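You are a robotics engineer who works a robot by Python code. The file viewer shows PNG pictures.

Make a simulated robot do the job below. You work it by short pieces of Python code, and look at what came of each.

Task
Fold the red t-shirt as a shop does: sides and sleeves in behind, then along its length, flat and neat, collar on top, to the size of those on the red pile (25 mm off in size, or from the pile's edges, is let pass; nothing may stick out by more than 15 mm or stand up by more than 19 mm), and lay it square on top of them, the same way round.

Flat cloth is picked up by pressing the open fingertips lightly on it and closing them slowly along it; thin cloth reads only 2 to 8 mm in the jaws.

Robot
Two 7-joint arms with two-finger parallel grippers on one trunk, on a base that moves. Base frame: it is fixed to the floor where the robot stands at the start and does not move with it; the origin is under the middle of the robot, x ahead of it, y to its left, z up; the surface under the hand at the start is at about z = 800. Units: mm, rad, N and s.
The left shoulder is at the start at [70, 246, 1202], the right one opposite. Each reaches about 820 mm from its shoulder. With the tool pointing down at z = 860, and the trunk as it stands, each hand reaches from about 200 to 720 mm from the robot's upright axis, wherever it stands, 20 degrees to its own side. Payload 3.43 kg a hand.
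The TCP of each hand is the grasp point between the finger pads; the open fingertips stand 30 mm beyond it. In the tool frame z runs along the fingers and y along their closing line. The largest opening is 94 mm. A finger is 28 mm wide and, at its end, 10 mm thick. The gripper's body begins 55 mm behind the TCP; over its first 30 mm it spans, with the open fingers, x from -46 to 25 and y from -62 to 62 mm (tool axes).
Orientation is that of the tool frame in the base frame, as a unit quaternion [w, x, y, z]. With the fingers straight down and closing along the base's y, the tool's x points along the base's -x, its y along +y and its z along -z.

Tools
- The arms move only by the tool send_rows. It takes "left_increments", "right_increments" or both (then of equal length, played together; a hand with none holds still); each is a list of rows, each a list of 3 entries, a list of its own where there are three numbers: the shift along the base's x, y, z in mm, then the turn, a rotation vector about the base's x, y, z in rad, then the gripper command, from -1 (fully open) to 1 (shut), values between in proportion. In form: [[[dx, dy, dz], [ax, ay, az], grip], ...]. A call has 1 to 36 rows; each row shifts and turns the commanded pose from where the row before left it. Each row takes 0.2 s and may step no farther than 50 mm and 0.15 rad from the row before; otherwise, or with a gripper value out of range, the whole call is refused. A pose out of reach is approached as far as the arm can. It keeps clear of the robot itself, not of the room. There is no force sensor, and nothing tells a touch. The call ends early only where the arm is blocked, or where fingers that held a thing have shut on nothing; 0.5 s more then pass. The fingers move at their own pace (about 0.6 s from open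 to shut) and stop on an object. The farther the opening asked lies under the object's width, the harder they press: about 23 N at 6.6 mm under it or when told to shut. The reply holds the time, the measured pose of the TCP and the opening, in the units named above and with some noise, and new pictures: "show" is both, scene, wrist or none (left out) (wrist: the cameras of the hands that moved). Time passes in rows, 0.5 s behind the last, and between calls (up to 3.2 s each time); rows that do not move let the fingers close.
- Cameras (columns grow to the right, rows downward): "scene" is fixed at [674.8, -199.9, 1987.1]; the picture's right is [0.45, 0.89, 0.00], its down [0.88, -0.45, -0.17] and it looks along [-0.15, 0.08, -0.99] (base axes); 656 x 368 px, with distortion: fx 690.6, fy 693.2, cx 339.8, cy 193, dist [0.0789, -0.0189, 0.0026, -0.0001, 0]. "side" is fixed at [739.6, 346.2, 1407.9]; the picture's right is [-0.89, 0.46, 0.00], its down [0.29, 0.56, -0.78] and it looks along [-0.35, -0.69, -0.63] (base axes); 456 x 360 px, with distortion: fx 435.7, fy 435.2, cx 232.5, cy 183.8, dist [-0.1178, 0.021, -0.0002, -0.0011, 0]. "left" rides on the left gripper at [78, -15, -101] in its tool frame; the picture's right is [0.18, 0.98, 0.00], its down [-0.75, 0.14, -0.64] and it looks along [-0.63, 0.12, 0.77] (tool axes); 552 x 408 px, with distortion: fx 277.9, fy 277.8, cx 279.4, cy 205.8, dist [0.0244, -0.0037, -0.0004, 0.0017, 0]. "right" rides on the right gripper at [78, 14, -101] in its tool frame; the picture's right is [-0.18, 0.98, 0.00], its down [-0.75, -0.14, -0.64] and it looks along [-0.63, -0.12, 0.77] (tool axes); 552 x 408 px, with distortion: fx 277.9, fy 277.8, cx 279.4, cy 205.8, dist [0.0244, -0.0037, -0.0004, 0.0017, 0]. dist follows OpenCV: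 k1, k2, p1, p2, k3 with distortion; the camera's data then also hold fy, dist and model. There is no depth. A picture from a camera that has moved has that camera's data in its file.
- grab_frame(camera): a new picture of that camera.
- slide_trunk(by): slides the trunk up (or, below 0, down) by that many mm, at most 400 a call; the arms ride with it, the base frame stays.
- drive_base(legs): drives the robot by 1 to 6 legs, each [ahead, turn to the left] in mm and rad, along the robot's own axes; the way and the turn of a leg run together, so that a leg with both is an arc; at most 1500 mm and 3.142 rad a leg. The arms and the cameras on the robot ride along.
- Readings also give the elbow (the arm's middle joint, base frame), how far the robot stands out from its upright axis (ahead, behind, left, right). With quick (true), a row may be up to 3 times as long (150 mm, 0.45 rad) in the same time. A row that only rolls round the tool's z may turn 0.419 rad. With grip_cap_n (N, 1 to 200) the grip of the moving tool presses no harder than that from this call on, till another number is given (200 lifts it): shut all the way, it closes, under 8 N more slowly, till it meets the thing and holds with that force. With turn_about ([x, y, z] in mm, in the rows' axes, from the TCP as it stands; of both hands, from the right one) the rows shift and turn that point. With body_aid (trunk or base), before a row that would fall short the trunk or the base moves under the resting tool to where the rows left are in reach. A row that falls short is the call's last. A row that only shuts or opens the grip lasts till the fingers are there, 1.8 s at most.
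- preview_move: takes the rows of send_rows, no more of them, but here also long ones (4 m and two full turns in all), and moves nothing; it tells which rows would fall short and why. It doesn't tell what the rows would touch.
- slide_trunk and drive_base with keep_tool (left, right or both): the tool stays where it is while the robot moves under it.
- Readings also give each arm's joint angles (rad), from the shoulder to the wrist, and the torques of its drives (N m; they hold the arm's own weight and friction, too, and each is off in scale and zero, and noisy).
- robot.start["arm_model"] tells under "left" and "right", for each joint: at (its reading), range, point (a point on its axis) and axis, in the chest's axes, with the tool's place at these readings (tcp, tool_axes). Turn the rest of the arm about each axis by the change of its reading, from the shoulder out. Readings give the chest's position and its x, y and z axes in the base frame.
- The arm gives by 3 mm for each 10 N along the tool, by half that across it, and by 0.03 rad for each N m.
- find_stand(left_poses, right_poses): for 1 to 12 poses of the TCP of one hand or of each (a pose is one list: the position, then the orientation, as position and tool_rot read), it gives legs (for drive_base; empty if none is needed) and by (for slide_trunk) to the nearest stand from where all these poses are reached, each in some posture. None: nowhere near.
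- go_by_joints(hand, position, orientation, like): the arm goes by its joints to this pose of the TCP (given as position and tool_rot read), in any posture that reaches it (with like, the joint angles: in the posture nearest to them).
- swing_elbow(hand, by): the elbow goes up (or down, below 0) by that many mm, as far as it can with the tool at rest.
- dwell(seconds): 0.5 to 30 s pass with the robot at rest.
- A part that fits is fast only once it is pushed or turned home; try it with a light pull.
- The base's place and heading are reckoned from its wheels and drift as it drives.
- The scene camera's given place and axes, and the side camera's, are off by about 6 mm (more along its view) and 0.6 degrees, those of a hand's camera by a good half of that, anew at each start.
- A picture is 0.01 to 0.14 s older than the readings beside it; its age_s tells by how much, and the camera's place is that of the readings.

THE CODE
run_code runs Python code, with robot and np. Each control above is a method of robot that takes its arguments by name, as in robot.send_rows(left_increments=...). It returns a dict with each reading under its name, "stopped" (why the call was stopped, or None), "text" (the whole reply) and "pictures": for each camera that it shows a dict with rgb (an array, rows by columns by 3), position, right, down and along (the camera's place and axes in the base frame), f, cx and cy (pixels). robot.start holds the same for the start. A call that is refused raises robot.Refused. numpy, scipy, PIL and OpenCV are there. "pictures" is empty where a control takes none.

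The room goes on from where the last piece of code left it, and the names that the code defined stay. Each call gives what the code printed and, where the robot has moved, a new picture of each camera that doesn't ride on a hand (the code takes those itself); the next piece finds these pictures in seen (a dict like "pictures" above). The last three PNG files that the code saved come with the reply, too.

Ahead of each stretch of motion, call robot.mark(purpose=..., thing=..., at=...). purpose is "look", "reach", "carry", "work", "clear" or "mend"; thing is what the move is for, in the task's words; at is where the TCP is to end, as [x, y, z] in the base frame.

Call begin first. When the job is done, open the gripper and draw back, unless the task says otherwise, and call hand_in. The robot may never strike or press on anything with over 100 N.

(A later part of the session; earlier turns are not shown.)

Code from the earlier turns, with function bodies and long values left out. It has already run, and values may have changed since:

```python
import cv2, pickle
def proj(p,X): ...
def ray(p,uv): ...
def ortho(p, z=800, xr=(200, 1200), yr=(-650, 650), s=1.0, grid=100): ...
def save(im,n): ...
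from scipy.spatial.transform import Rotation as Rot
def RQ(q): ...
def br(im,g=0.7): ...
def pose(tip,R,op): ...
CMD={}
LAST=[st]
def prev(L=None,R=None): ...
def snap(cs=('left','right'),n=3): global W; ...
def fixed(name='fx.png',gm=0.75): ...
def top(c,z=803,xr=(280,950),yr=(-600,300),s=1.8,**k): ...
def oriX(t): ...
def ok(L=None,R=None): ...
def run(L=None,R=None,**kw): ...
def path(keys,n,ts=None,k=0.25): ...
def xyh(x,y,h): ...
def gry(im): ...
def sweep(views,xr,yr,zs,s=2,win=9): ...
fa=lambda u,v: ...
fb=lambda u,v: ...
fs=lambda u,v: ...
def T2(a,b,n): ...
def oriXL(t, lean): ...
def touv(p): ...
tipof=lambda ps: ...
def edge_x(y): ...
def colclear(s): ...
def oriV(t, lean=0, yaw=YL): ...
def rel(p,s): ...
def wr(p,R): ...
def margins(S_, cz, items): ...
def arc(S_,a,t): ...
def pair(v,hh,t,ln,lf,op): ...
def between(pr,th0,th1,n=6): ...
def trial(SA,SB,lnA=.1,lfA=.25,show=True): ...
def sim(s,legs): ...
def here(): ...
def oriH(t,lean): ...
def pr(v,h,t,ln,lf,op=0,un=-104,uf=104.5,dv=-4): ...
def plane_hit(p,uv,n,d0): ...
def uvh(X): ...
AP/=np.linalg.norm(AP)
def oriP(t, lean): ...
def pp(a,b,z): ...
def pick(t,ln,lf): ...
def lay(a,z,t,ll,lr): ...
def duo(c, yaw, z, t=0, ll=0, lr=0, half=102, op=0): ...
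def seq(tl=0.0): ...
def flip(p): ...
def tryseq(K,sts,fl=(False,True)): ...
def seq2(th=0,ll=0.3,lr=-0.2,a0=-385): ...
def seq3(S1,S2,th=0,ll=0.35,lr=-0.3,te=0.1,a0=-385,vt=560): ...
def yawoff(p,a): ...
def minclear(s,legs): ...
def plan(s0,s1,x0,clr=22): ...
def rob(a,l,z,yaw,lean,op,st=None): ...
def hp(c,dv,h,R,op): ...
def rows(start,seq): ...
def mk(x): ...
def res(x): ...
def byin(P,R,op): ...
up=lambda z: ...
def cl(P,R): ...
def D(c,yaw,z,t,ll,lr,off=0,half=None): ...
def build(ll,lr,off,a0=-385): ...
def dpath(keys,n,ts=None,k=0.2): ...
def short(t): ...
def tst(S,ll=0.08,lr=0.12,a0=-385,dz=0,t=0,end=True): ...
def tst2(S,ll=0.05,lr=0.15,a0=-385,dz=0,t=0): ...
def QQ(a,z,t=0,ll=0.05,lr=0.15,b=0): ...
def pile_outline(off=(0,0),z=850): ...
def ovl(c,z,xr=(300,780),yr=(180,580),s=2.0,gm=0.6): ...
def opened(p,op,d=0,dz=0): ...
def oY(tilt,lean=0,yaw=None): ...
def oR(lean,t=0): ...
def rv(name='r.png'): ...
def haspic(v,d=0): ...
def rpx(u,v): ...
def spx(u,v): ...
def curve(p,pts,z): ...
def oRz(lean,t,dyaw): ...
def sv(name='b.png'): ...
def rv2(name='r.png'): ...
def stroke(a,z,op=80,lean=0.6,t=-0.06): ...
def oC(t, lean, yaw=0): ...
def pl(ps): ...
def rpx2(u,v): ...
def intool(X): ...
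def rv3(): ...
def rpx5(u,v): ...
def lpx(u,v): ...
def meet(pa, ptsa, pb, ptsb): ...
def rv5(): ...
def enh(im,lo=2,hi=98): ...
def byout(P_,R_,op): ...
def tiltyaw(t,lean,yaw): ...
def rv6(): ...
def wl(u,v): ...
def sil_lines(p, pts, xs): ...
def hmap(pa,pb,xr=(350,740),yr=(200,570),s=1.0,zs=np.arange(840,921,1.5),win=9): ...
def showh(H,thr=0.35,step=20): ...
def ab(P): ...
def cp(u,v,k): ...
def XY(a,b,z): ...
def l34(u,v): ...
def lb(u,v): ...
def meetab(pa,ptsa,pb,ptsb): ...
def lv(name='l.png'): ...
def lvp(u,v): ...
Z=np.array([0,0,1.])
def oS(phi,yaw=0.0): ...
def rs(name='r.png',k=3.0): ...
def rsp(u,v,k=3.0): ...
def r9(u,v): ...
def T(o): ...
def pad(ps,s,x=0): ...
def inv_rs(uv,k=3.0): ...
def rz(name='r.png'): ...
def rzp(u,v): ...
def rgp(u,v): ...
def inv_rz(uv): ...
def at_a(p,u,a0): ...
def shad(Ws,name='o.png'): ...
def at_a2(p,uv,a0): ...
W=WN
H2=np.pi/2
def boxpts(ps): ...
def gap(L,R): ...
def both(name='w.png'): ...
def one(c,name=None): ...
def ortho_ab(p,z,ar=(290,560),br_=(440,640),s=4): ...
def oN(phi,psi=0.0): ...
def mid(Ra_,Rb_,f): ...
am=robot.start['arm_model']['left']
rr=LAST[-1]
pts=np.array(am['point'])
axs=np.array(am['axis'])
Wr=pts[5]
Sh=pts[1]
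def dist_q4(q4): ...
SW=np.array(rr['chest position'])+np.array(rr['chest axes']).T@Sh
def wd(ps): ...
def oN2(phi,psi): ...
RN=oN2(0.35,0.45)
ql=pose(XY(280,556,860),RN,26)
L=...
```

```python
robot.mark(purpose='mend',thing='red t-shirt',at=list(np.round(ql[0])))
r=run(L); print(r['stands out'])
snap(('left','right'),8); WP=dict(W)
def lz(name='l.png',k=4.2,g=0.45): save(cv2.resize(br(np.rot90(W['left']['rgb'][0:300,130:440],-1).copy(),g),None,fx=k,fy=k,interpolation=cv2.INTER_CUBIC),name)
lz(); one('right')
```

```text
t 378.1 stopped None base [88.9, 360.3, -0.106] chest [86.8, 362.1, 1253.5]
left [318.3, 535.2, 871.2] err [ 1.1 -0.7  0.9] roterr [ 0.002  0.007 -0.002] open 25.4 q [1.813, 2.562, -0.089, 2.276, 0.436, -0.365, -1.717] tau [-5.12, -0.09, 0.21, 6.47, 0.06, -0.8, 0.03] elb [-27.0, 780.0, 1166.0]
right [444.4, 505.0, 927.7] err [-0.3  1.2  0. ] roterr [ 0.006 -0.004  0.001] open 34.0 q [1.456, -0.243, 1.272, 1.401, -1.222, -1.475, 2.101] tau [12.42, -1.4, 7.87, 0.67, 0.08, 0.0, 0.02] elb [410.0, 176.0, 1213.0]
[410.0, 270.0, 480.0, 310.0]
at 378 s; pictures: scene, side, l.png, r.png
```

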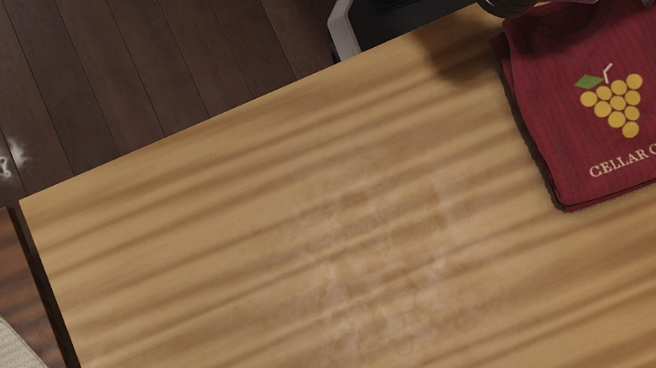

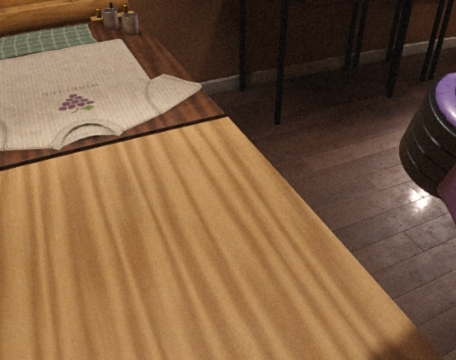

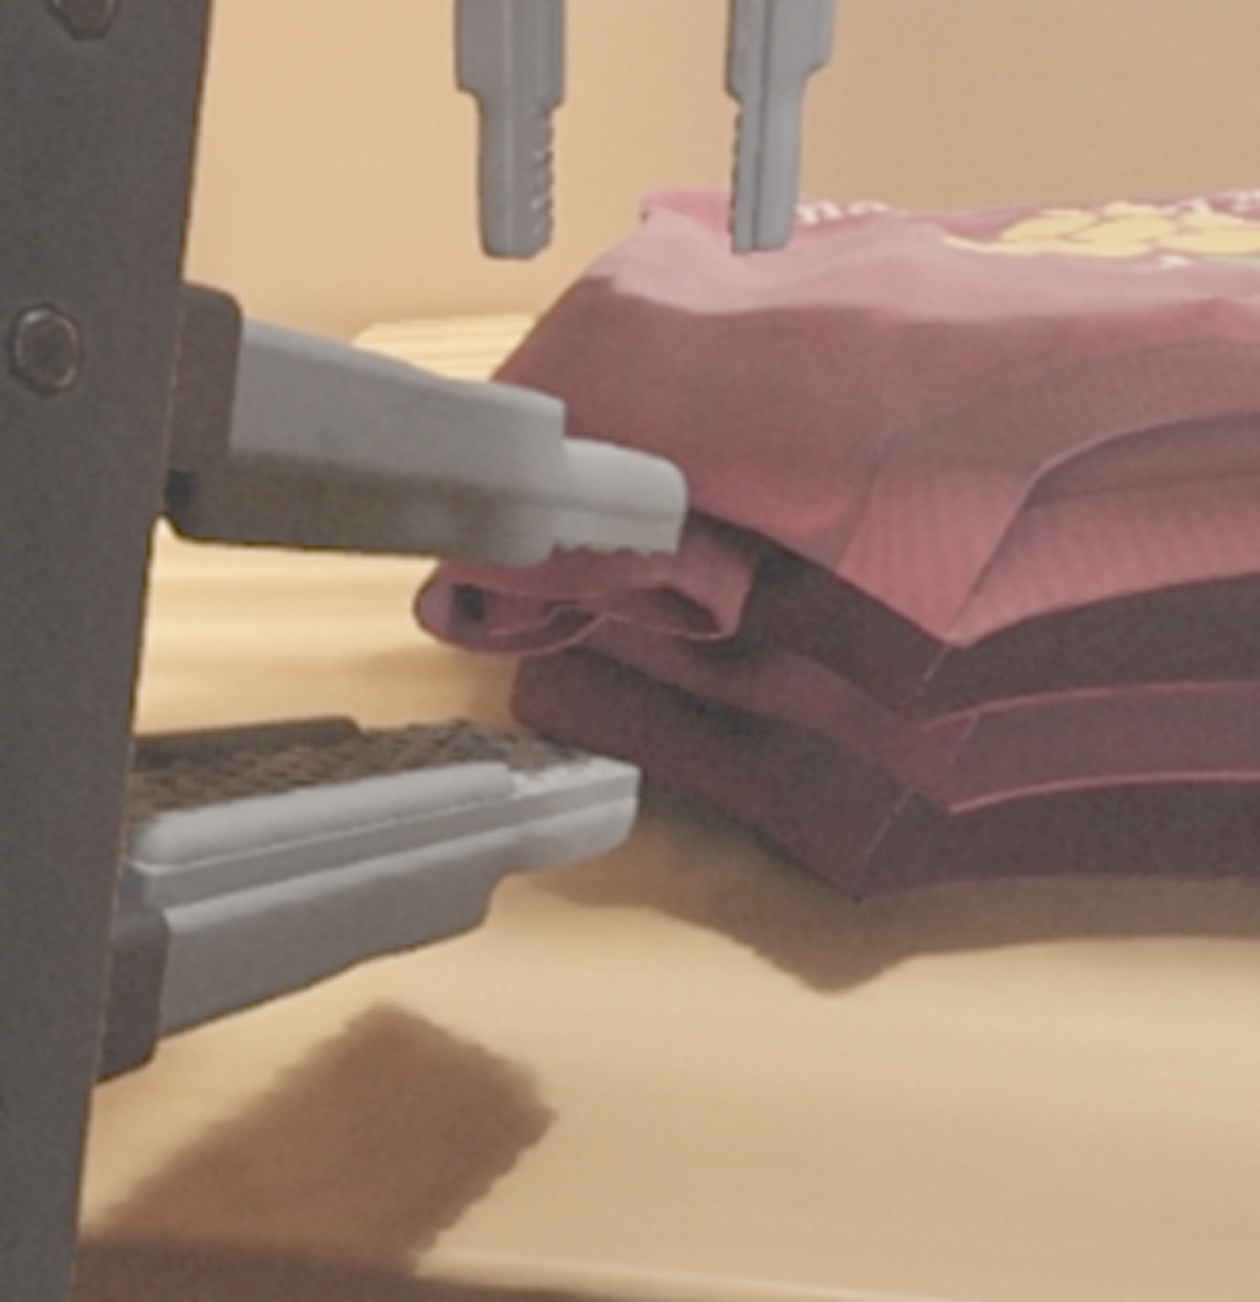

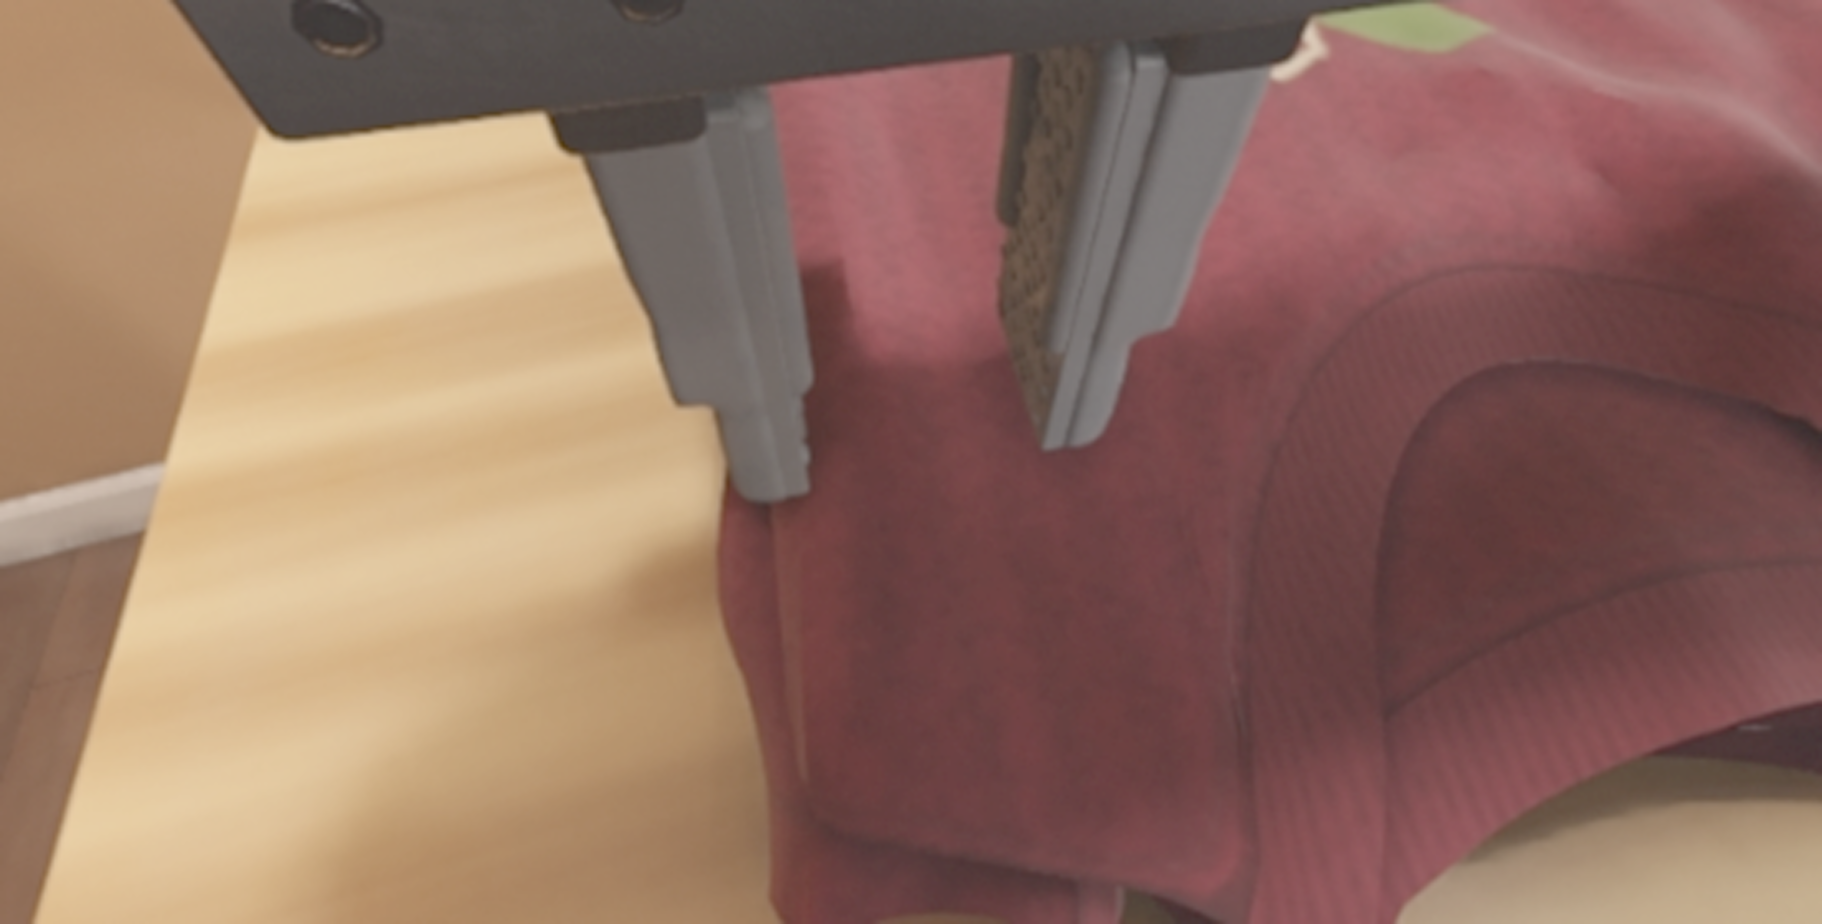

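```python
pl=WP['left']; pr=WP['right']
def lzp(u,v,k=4.2): return (130+(v+0.5)/k-0.5, 299-((u+0.5)/k-0.5))
save(cv2.resize(br(np.rot90(pl['rgb'][60:210,235:315],-1).copy(),0.4),None,fx=12,fy=12,interpolation=cv2.INTER_CUBIC),'l.png')
save(cv2.resize(br(pr['rgb'][0:50,150:330][::-1,::-1].copy(),0.4),None,fx=10,fy=10,interpolation=cv2.INTER_CUBIC),'r.png')
print(ab(pl['position']),pl['position'][2])
def at_a3(p,uv,a0):
    d=ray(p,np.array([uv]))[0]; t=(a0-p['position'][:2]@AP)/(d[:2]@AP); P=p['position']+t*d; return ab(P).tolist(),round(float(P[2]),1)
for nm,u,aa in [('flap corner',(730,635),(305,312,320)),('fold',(418,605),(325,330)),('panel',(600,620),(330,340)),('flap hem mid',(600,597),(318,322)),('shoulder edge',(720,520),(320,324)),('collar pt',(955,645),(300,305))]:
    print(nm,[at_a3(pl,lzp(*u),a0) for a0 in aa])
for z in(835,845,855): print(z,[ab(plane_hit(pr,rpx2(*u),Z,z)).tolist() for u in[(1120,920),(1120,888),(980,922),(870,920),(775,900)]])
rr=LAST[-1]; me=(np.array(rr['left_position']),RQ(rr['left_tool_rot']),rr['left_opening'])
def inv_lz(uv,k=4.2): return (round((299-uv[1]+0.5)*k-0.5),round((uv[0]-130+0.5)*k-0.5))
for s in(-1,1): print([(inv_lz(proj(pl,pad(me,s,x))),ab(pad(me,s,x)).tolist(),pad(me,s,x)[2].round(1)) for x in(12,-12)])
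rm=(np.array(rr['right_position']),RQ(rr['right_tool_rot']),rr['right_opening'])
for s in(-1,1): print('R',[(inv_lz(proj(pl,pad(rm,s,x)))) for x in(12,-12)])
```

```text
[141.7 535.4] 920.9828098990072
flap corner [([305.0, 535.3], 850.5), ([312.0, 535.3], 847.5), ([320.0, 535.3], 844.0)]
fold [([325.0, 587.8], 846.6), ([330.0, 589.2], 844.6)]
panel [([330.0, 556.8], 842.1), ([340.0, 558.0], 837.9)]
flap hem mid [([318.0, 555.4], 851.2), ([322.0, 555.8], 849.6)]
shoulder edge [([320.0, 537.0], 863.2), ([324.0, 537.0], 861.9)]
collar pt [([300.0, 506.3], 851.7), ([305.0, 505.4], 849.5)]
835 [[316.0, 531.6], [320.1, 530.1], [320.1, 554.5], [323.8, 572.6], [329.6, 588.1]]
845 [[315.7, 533.1], [319.6, 531.7], [319.5, 554.8], [323.0, 572.0], [328.5, 586.7]]
855 [[315.3, 534.6], [319.0, 533.3], [319.0, 555.2], [322.3, 571.4], [327.5, 585.3]]
[((668, 549), [279.8, 542.7], np.float64(872.7)), ((507, 524), [290.3, 564.3], np.float64(872.6))]
[((634, 751), [271.8, 546.5], np.float64(848.8)), ((480, 708), [282.3, 568.1], np.float64(848.8))]
R [(730, 254), (731, 240)]
R [(543, 259), (560, 245)]
at 378 s; pictures: l.png, r.png
```

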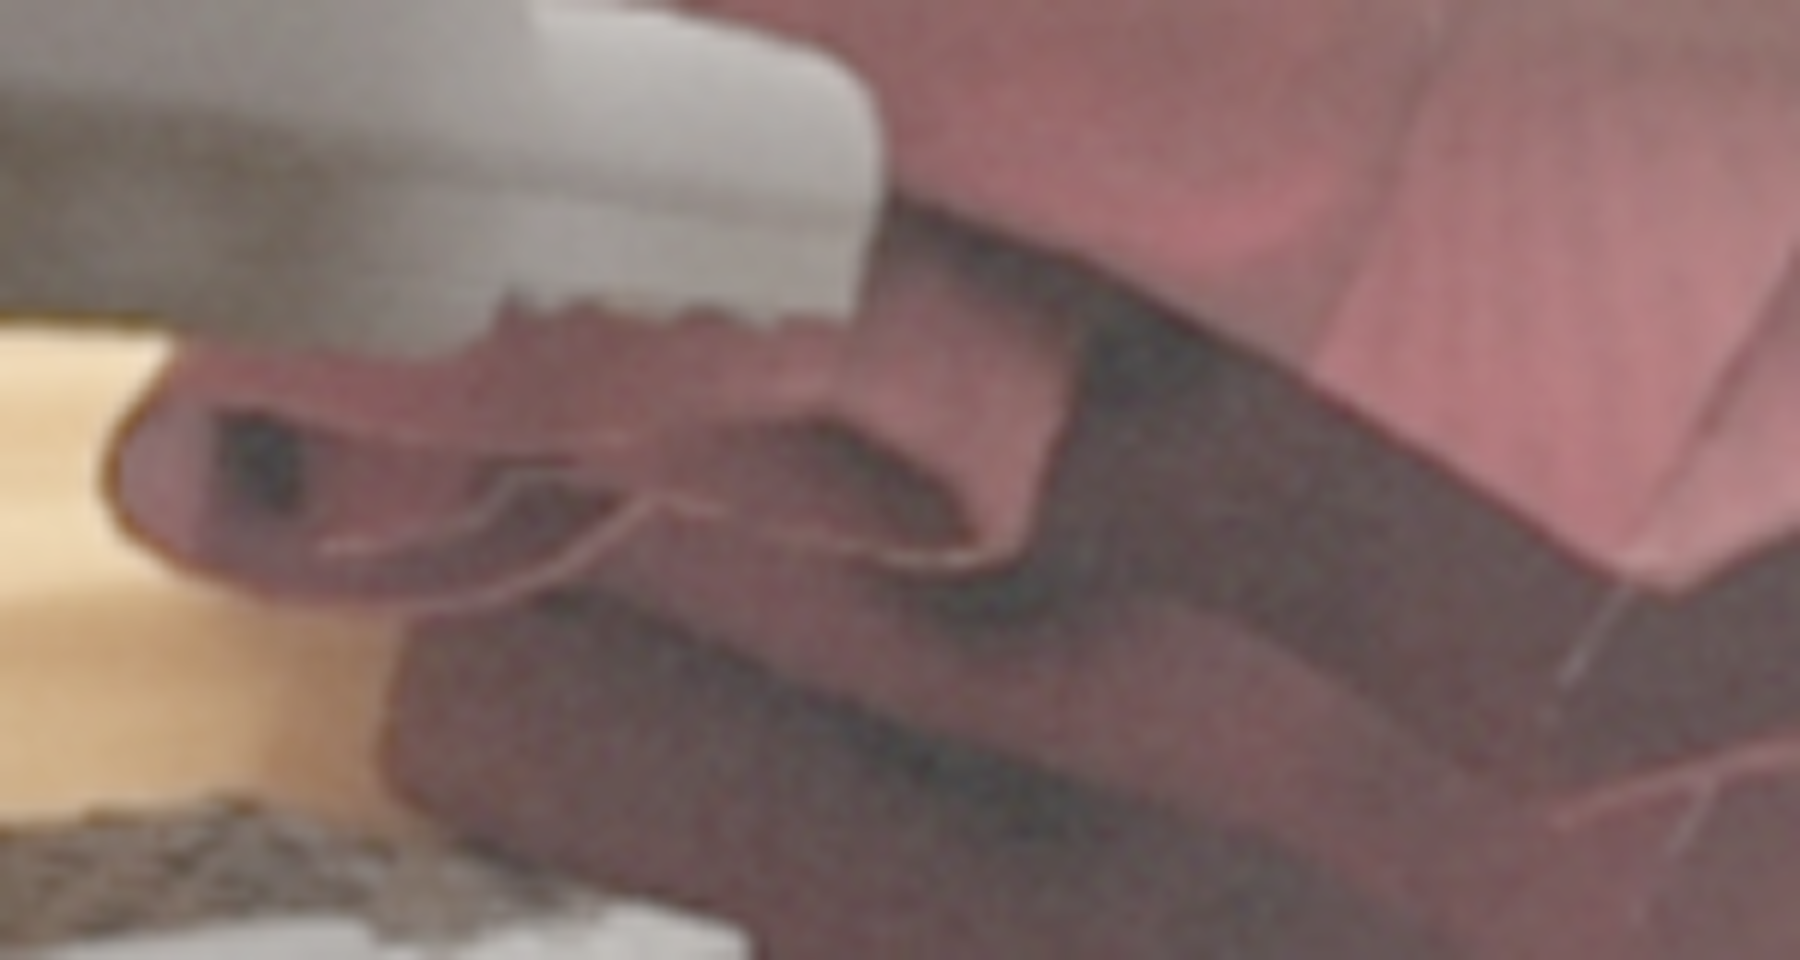

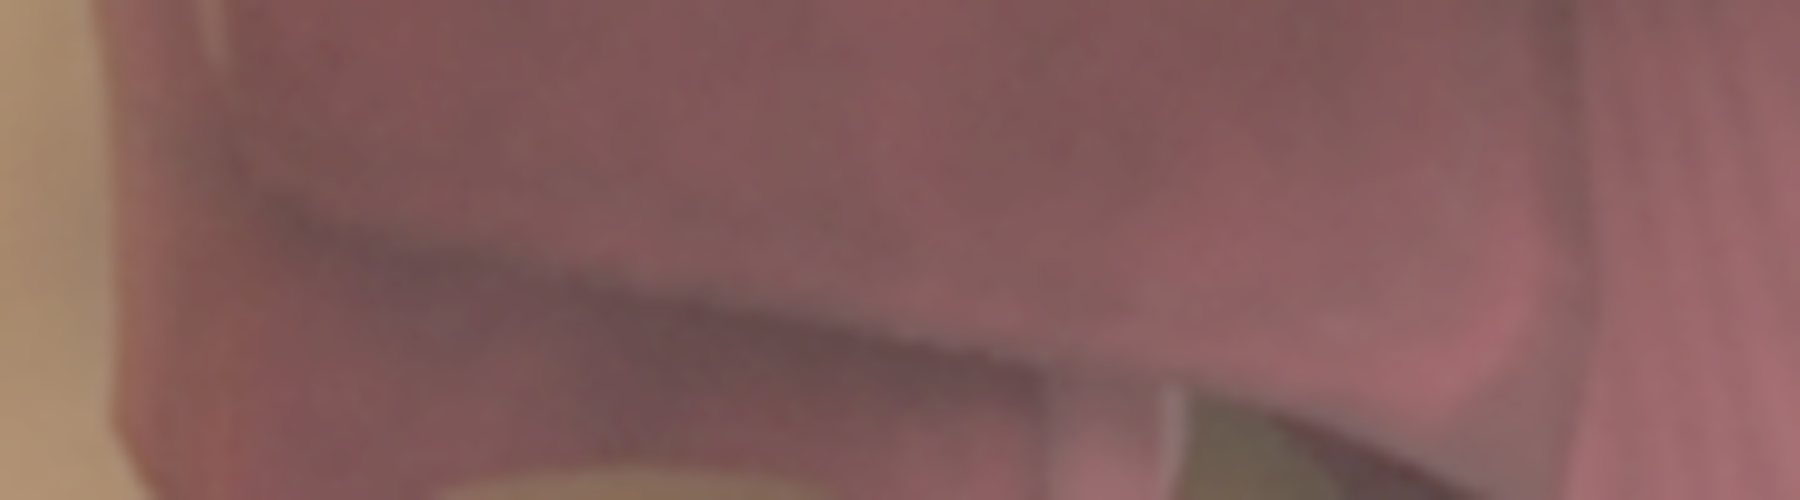

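```python
RN=oN2(0.3,0.36)
q=pose(XY(324,545,851),RN,22)
robot.mark(purpose='mend',thing='red t-shirt',at=list(np.round(q[0])))
L=path([CMD['left'],pose(XY(302,548,852),RN,22),q],7)
print(gap(L,[CMD['right']]*len(L)))
r=run(L)
snap(('left','right'),6); WQ=dict(W)
def lz2(name='l.png'): save(cv2.resize(br(np.rot90(W['left']['rgb'][20:230,225:345],-1).copy(),0.4),None,fx=8.5,fy=8.5,interpolation=cv2.INTER_CUBIC),name)
lz2(); one('right')
```

```text
[79, 75, 70, 64, 58, 53, 51]
t 380.0 stopped None base [88.9, 360.3, -0.106] chest [86.9, 362.3, 1253.1]
left [358.6, 517.6, 860.1] err [ 0.6 -0.4  0.2] roterr [ 0.     0.001 -0.   ] open 22.4 q [2.03, 2.548, -0.237, 2.206, 0.916, -0.396, -2.145] tau [-3.49, -1.52, 0.23, 6.97, -0.05, -0.68, 0.08] elb [-4.0, 777.0, 1119.0]
right [444.4, 505.1, 927.8] err [-0.3  1.3  0.1] roterr [ 0.006 -0.004  0.001] open 34.0 q [1.456, -0.243, 1.274, 1.401, -1.22, -1.475, 2.101] tau [12.48, -1.29, 7.94, 0.67, 0.12, 0.03, 0.05] elb [410.0, 176.0, 1213.0]
at 380 s; pictures: scene, side, l.png, r.png
```

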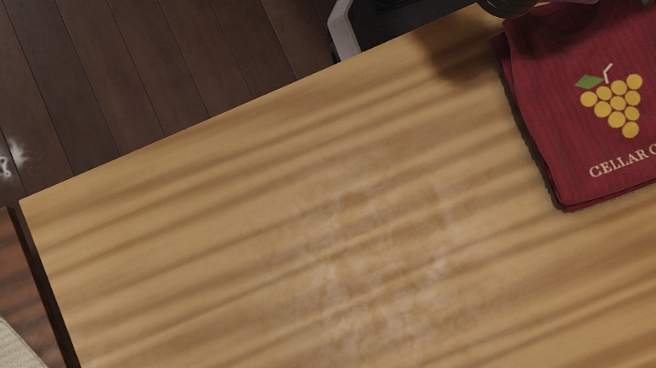

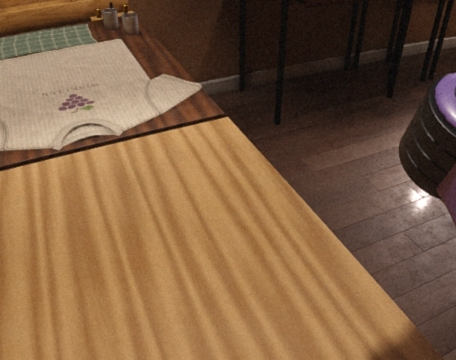

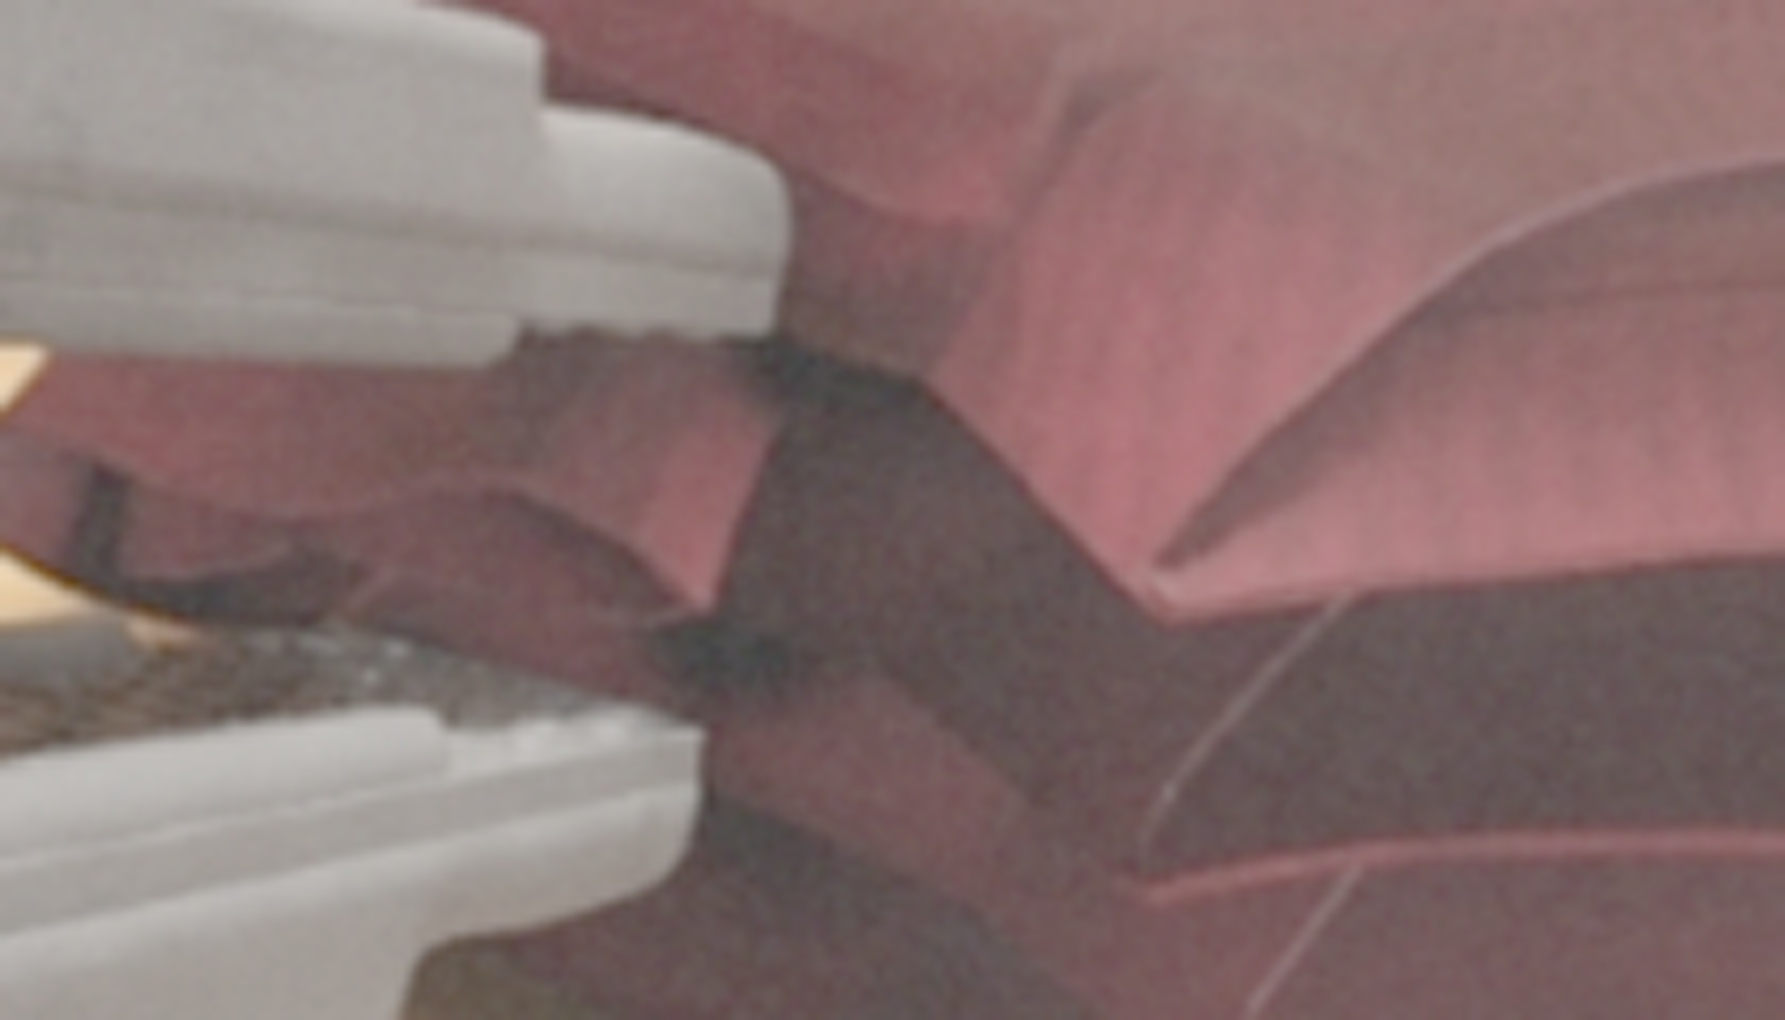

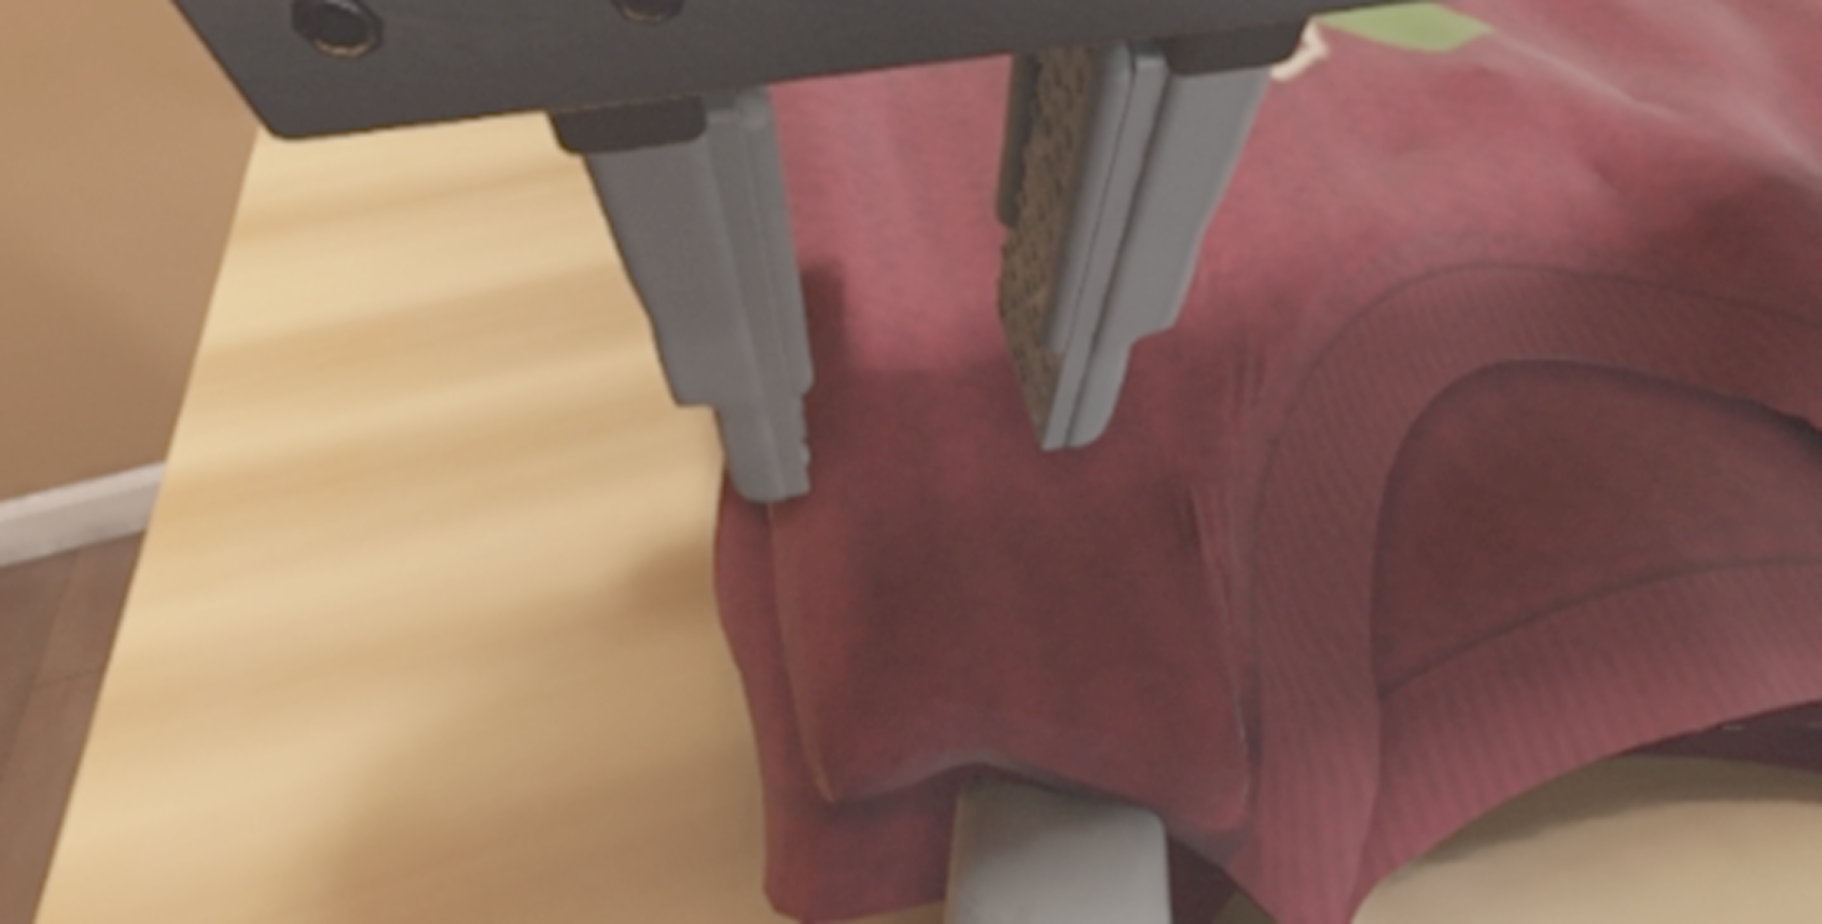

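```python
q=pose(XY(323.5,541,850.5),RN,0)
robot.mark(purpose='mend',thing='red t-shirt',at=list(np.round(q[0])))
L=[pose(XY(324,543,851),RN,17),pose(XY(323.5,541,850.5),RN,11),pose(XY(323.5,541,850.5),RN,5),q,q]
r=run(L)
snap(('left','right','scene'),6); WR=dict(W); lz2(); one('right')
```

```text
t 381.9 stopped None base [88.9, 360.3, -0.106] chest [86.9, 362.3, 1253.7]
left [357.9, 513.9, 860.0] err [ 0.9 -0.2  0.6] roterr [0.001 0.    0.001] open 2.6 q [2.044, 2.532, -0.264, 2.203, 0.979, -0.415, -2.197] tau [-3.88, -0.8, 0.53, 7.22, -0.17, -0.6, 0.05] elb [0.0, 780.0, 1118.0]
right [444.5, 505.1, 927.7] err [-0.2  1.3  0. ] roterr [ 0.006 -0.004  0.001] open 34.0 q [1.454, -0.243, 1.272, 1.4, -1.222, -1.473, 2.101] tau [12.38, -1.44, 7.73, 0.31, 0.1, 0.04, 0.03] elb [410.0, 176.0, 1213.0]
at 382 s; pictures: scene, side, l.png, r.png
```

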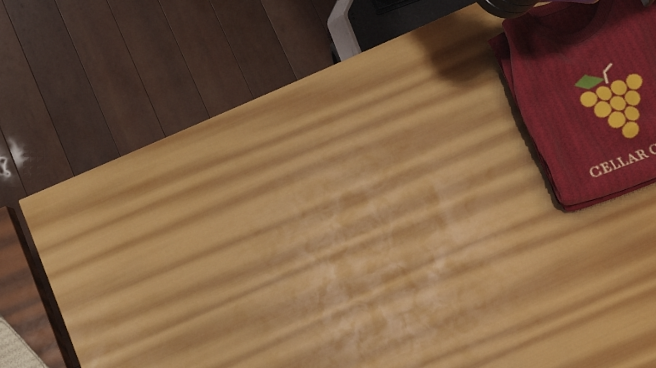

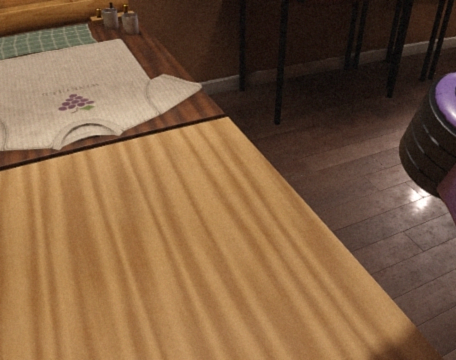

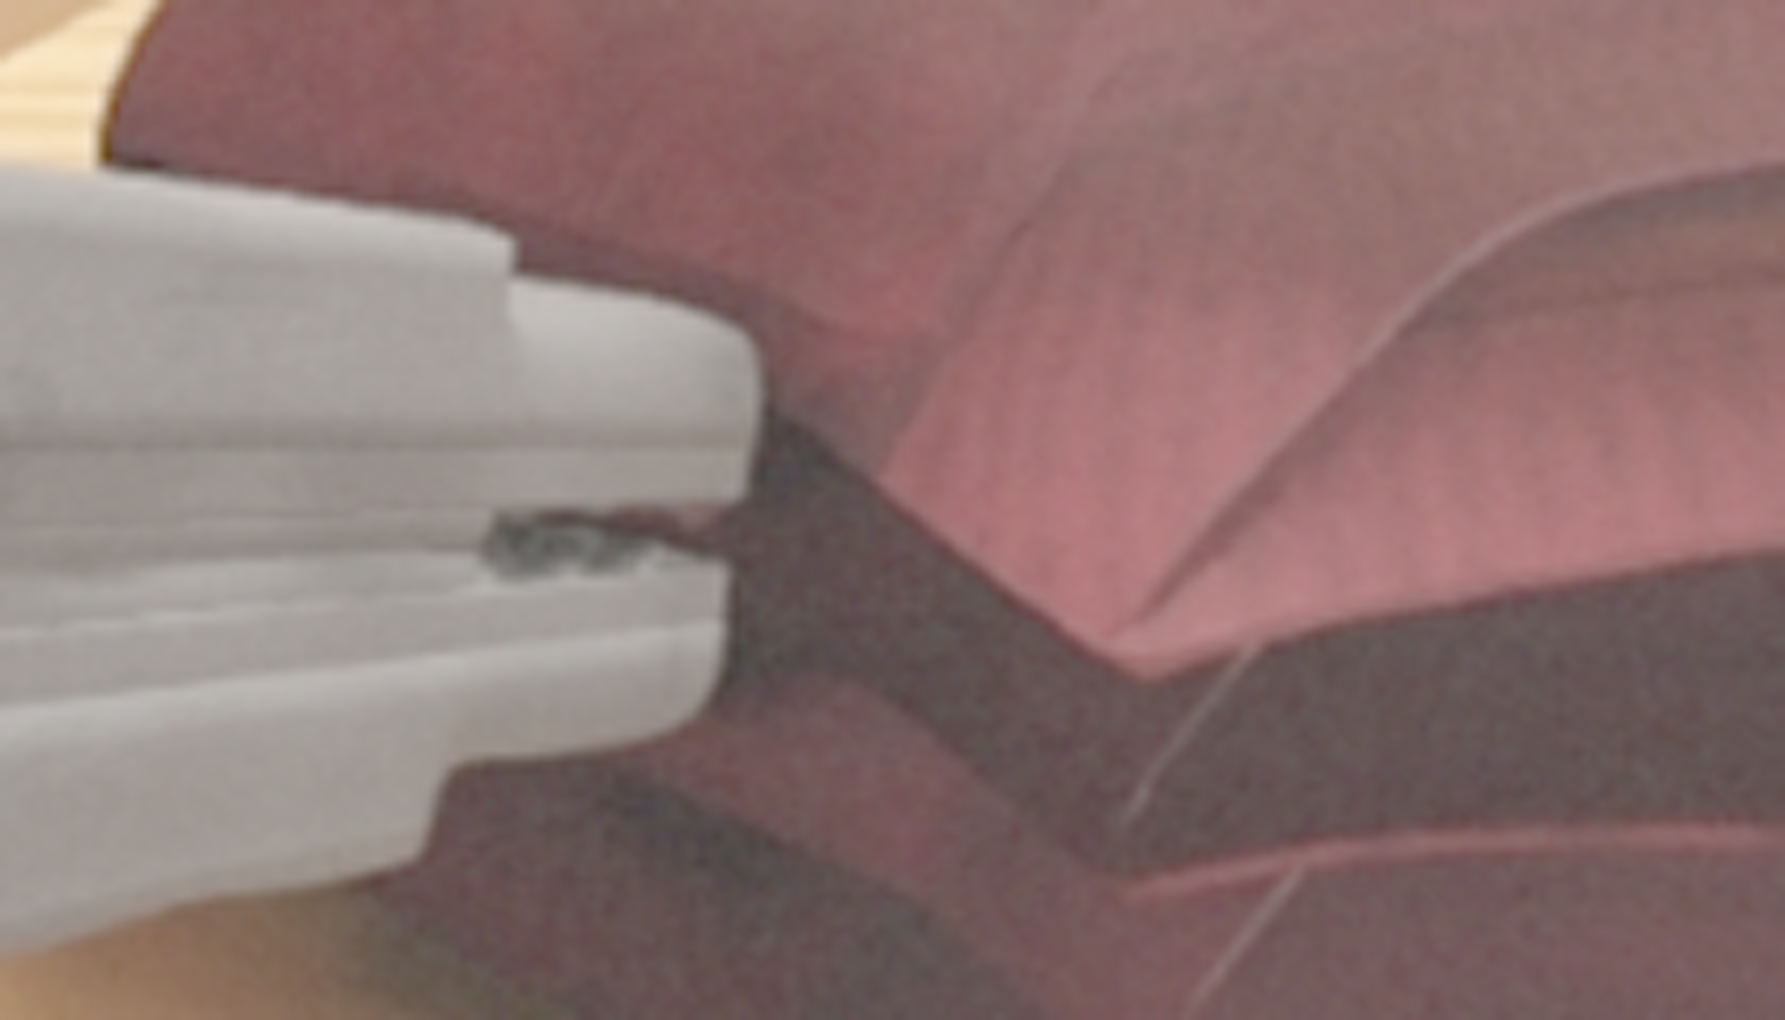

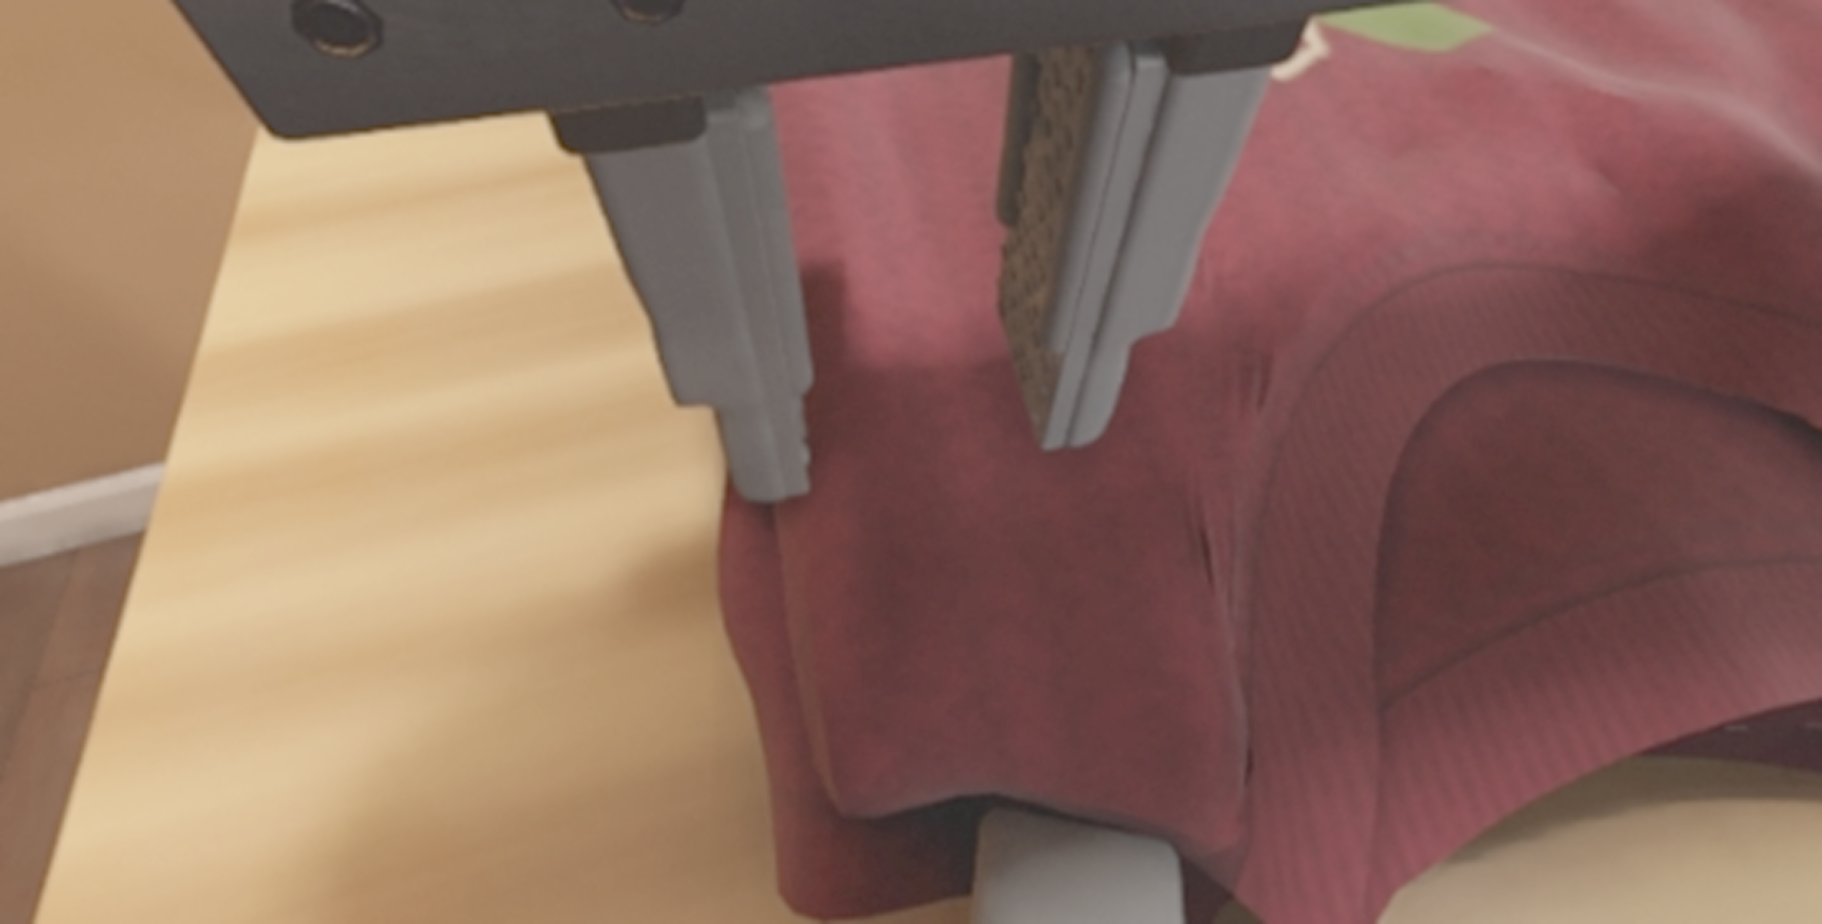

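```python
RN2=oN2(0.3,0.30)
q=pose(XY(322,519,848),RN2,0)
robot.mark(purpose='mend',thing='red t-shirt',at=list(np.round(q[0])))
r=run(path([CMD['left'],q],6))
snap(('left','right','scene'),6); WS=dict(W); lz(); one('right')
def shift_scene(Wa_,Wb_):
    out=[]
    for (x,y) in[(585,375),(668,310),(400,260),(520,235),(690,230)]:
        A=ortho(Wa_['scene'],865,(x-30,x+30),(y-30,y+30),2,0)[...,1].astype(np.float32); B=ortho(Wb_['scene'],865,(x-30,x+30),(y-30,y+30),2,0)[...,1].astype(np.float32)
        M=np.eye(2,3,dtype=np.float32)
        try: _,M=cv2.findTransformECC(A,B,M,cv2.MOTION_TRANSLATION); out.append((round(-M[1,2]/2,1),round(-M[0,2]/2,1)))
        except Exception: out.append(None)
    return [None if o is None else tuple(float(v) for v in o) for o in out]
print(shift_scene(WR,WS))
```

```text
t 383.6 stopped None base [88.9, 360.3, -0.106] chest [87.0, 362.4, 1254.1]
left [353.6, 490.6, 856.9] err [ 1.3 -0.2  0. ] roterr [ 0.001  0.001 -0.002] open 2.6 q [2.114, 2.555, -0.393, 2.183, 1.222, -0.51, -2.438] tau [-3.39, -1.37, -0.73, 7.22, -0.23, -0.47, 0.03] elb [4.0, 771.0, 1103.0]
right [444.6, 505.1, 927.9] err [-0.1  1.3  0.2] roterr [ 0.006 -0.004  0.001] open 34.0 q [1.454, -0.243, 1.272, 1.4, -1.222, -1.473, 2.101] tau [11.77, -1.73, 7.58, 0.28, 0.03, 0.11, 0.01] elb [410.0, 176.0, 1214.0]
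[(-0.5, -0.4000000059604645), (-0.10000000149011612, 0.5), (0.10000000149011612, -1.0), (0.20000000298023224, -0.5), (0.20000000298023224, 0.4000000059604645)]
at 385 s; pictures: scene, side, l.png, r.png
```

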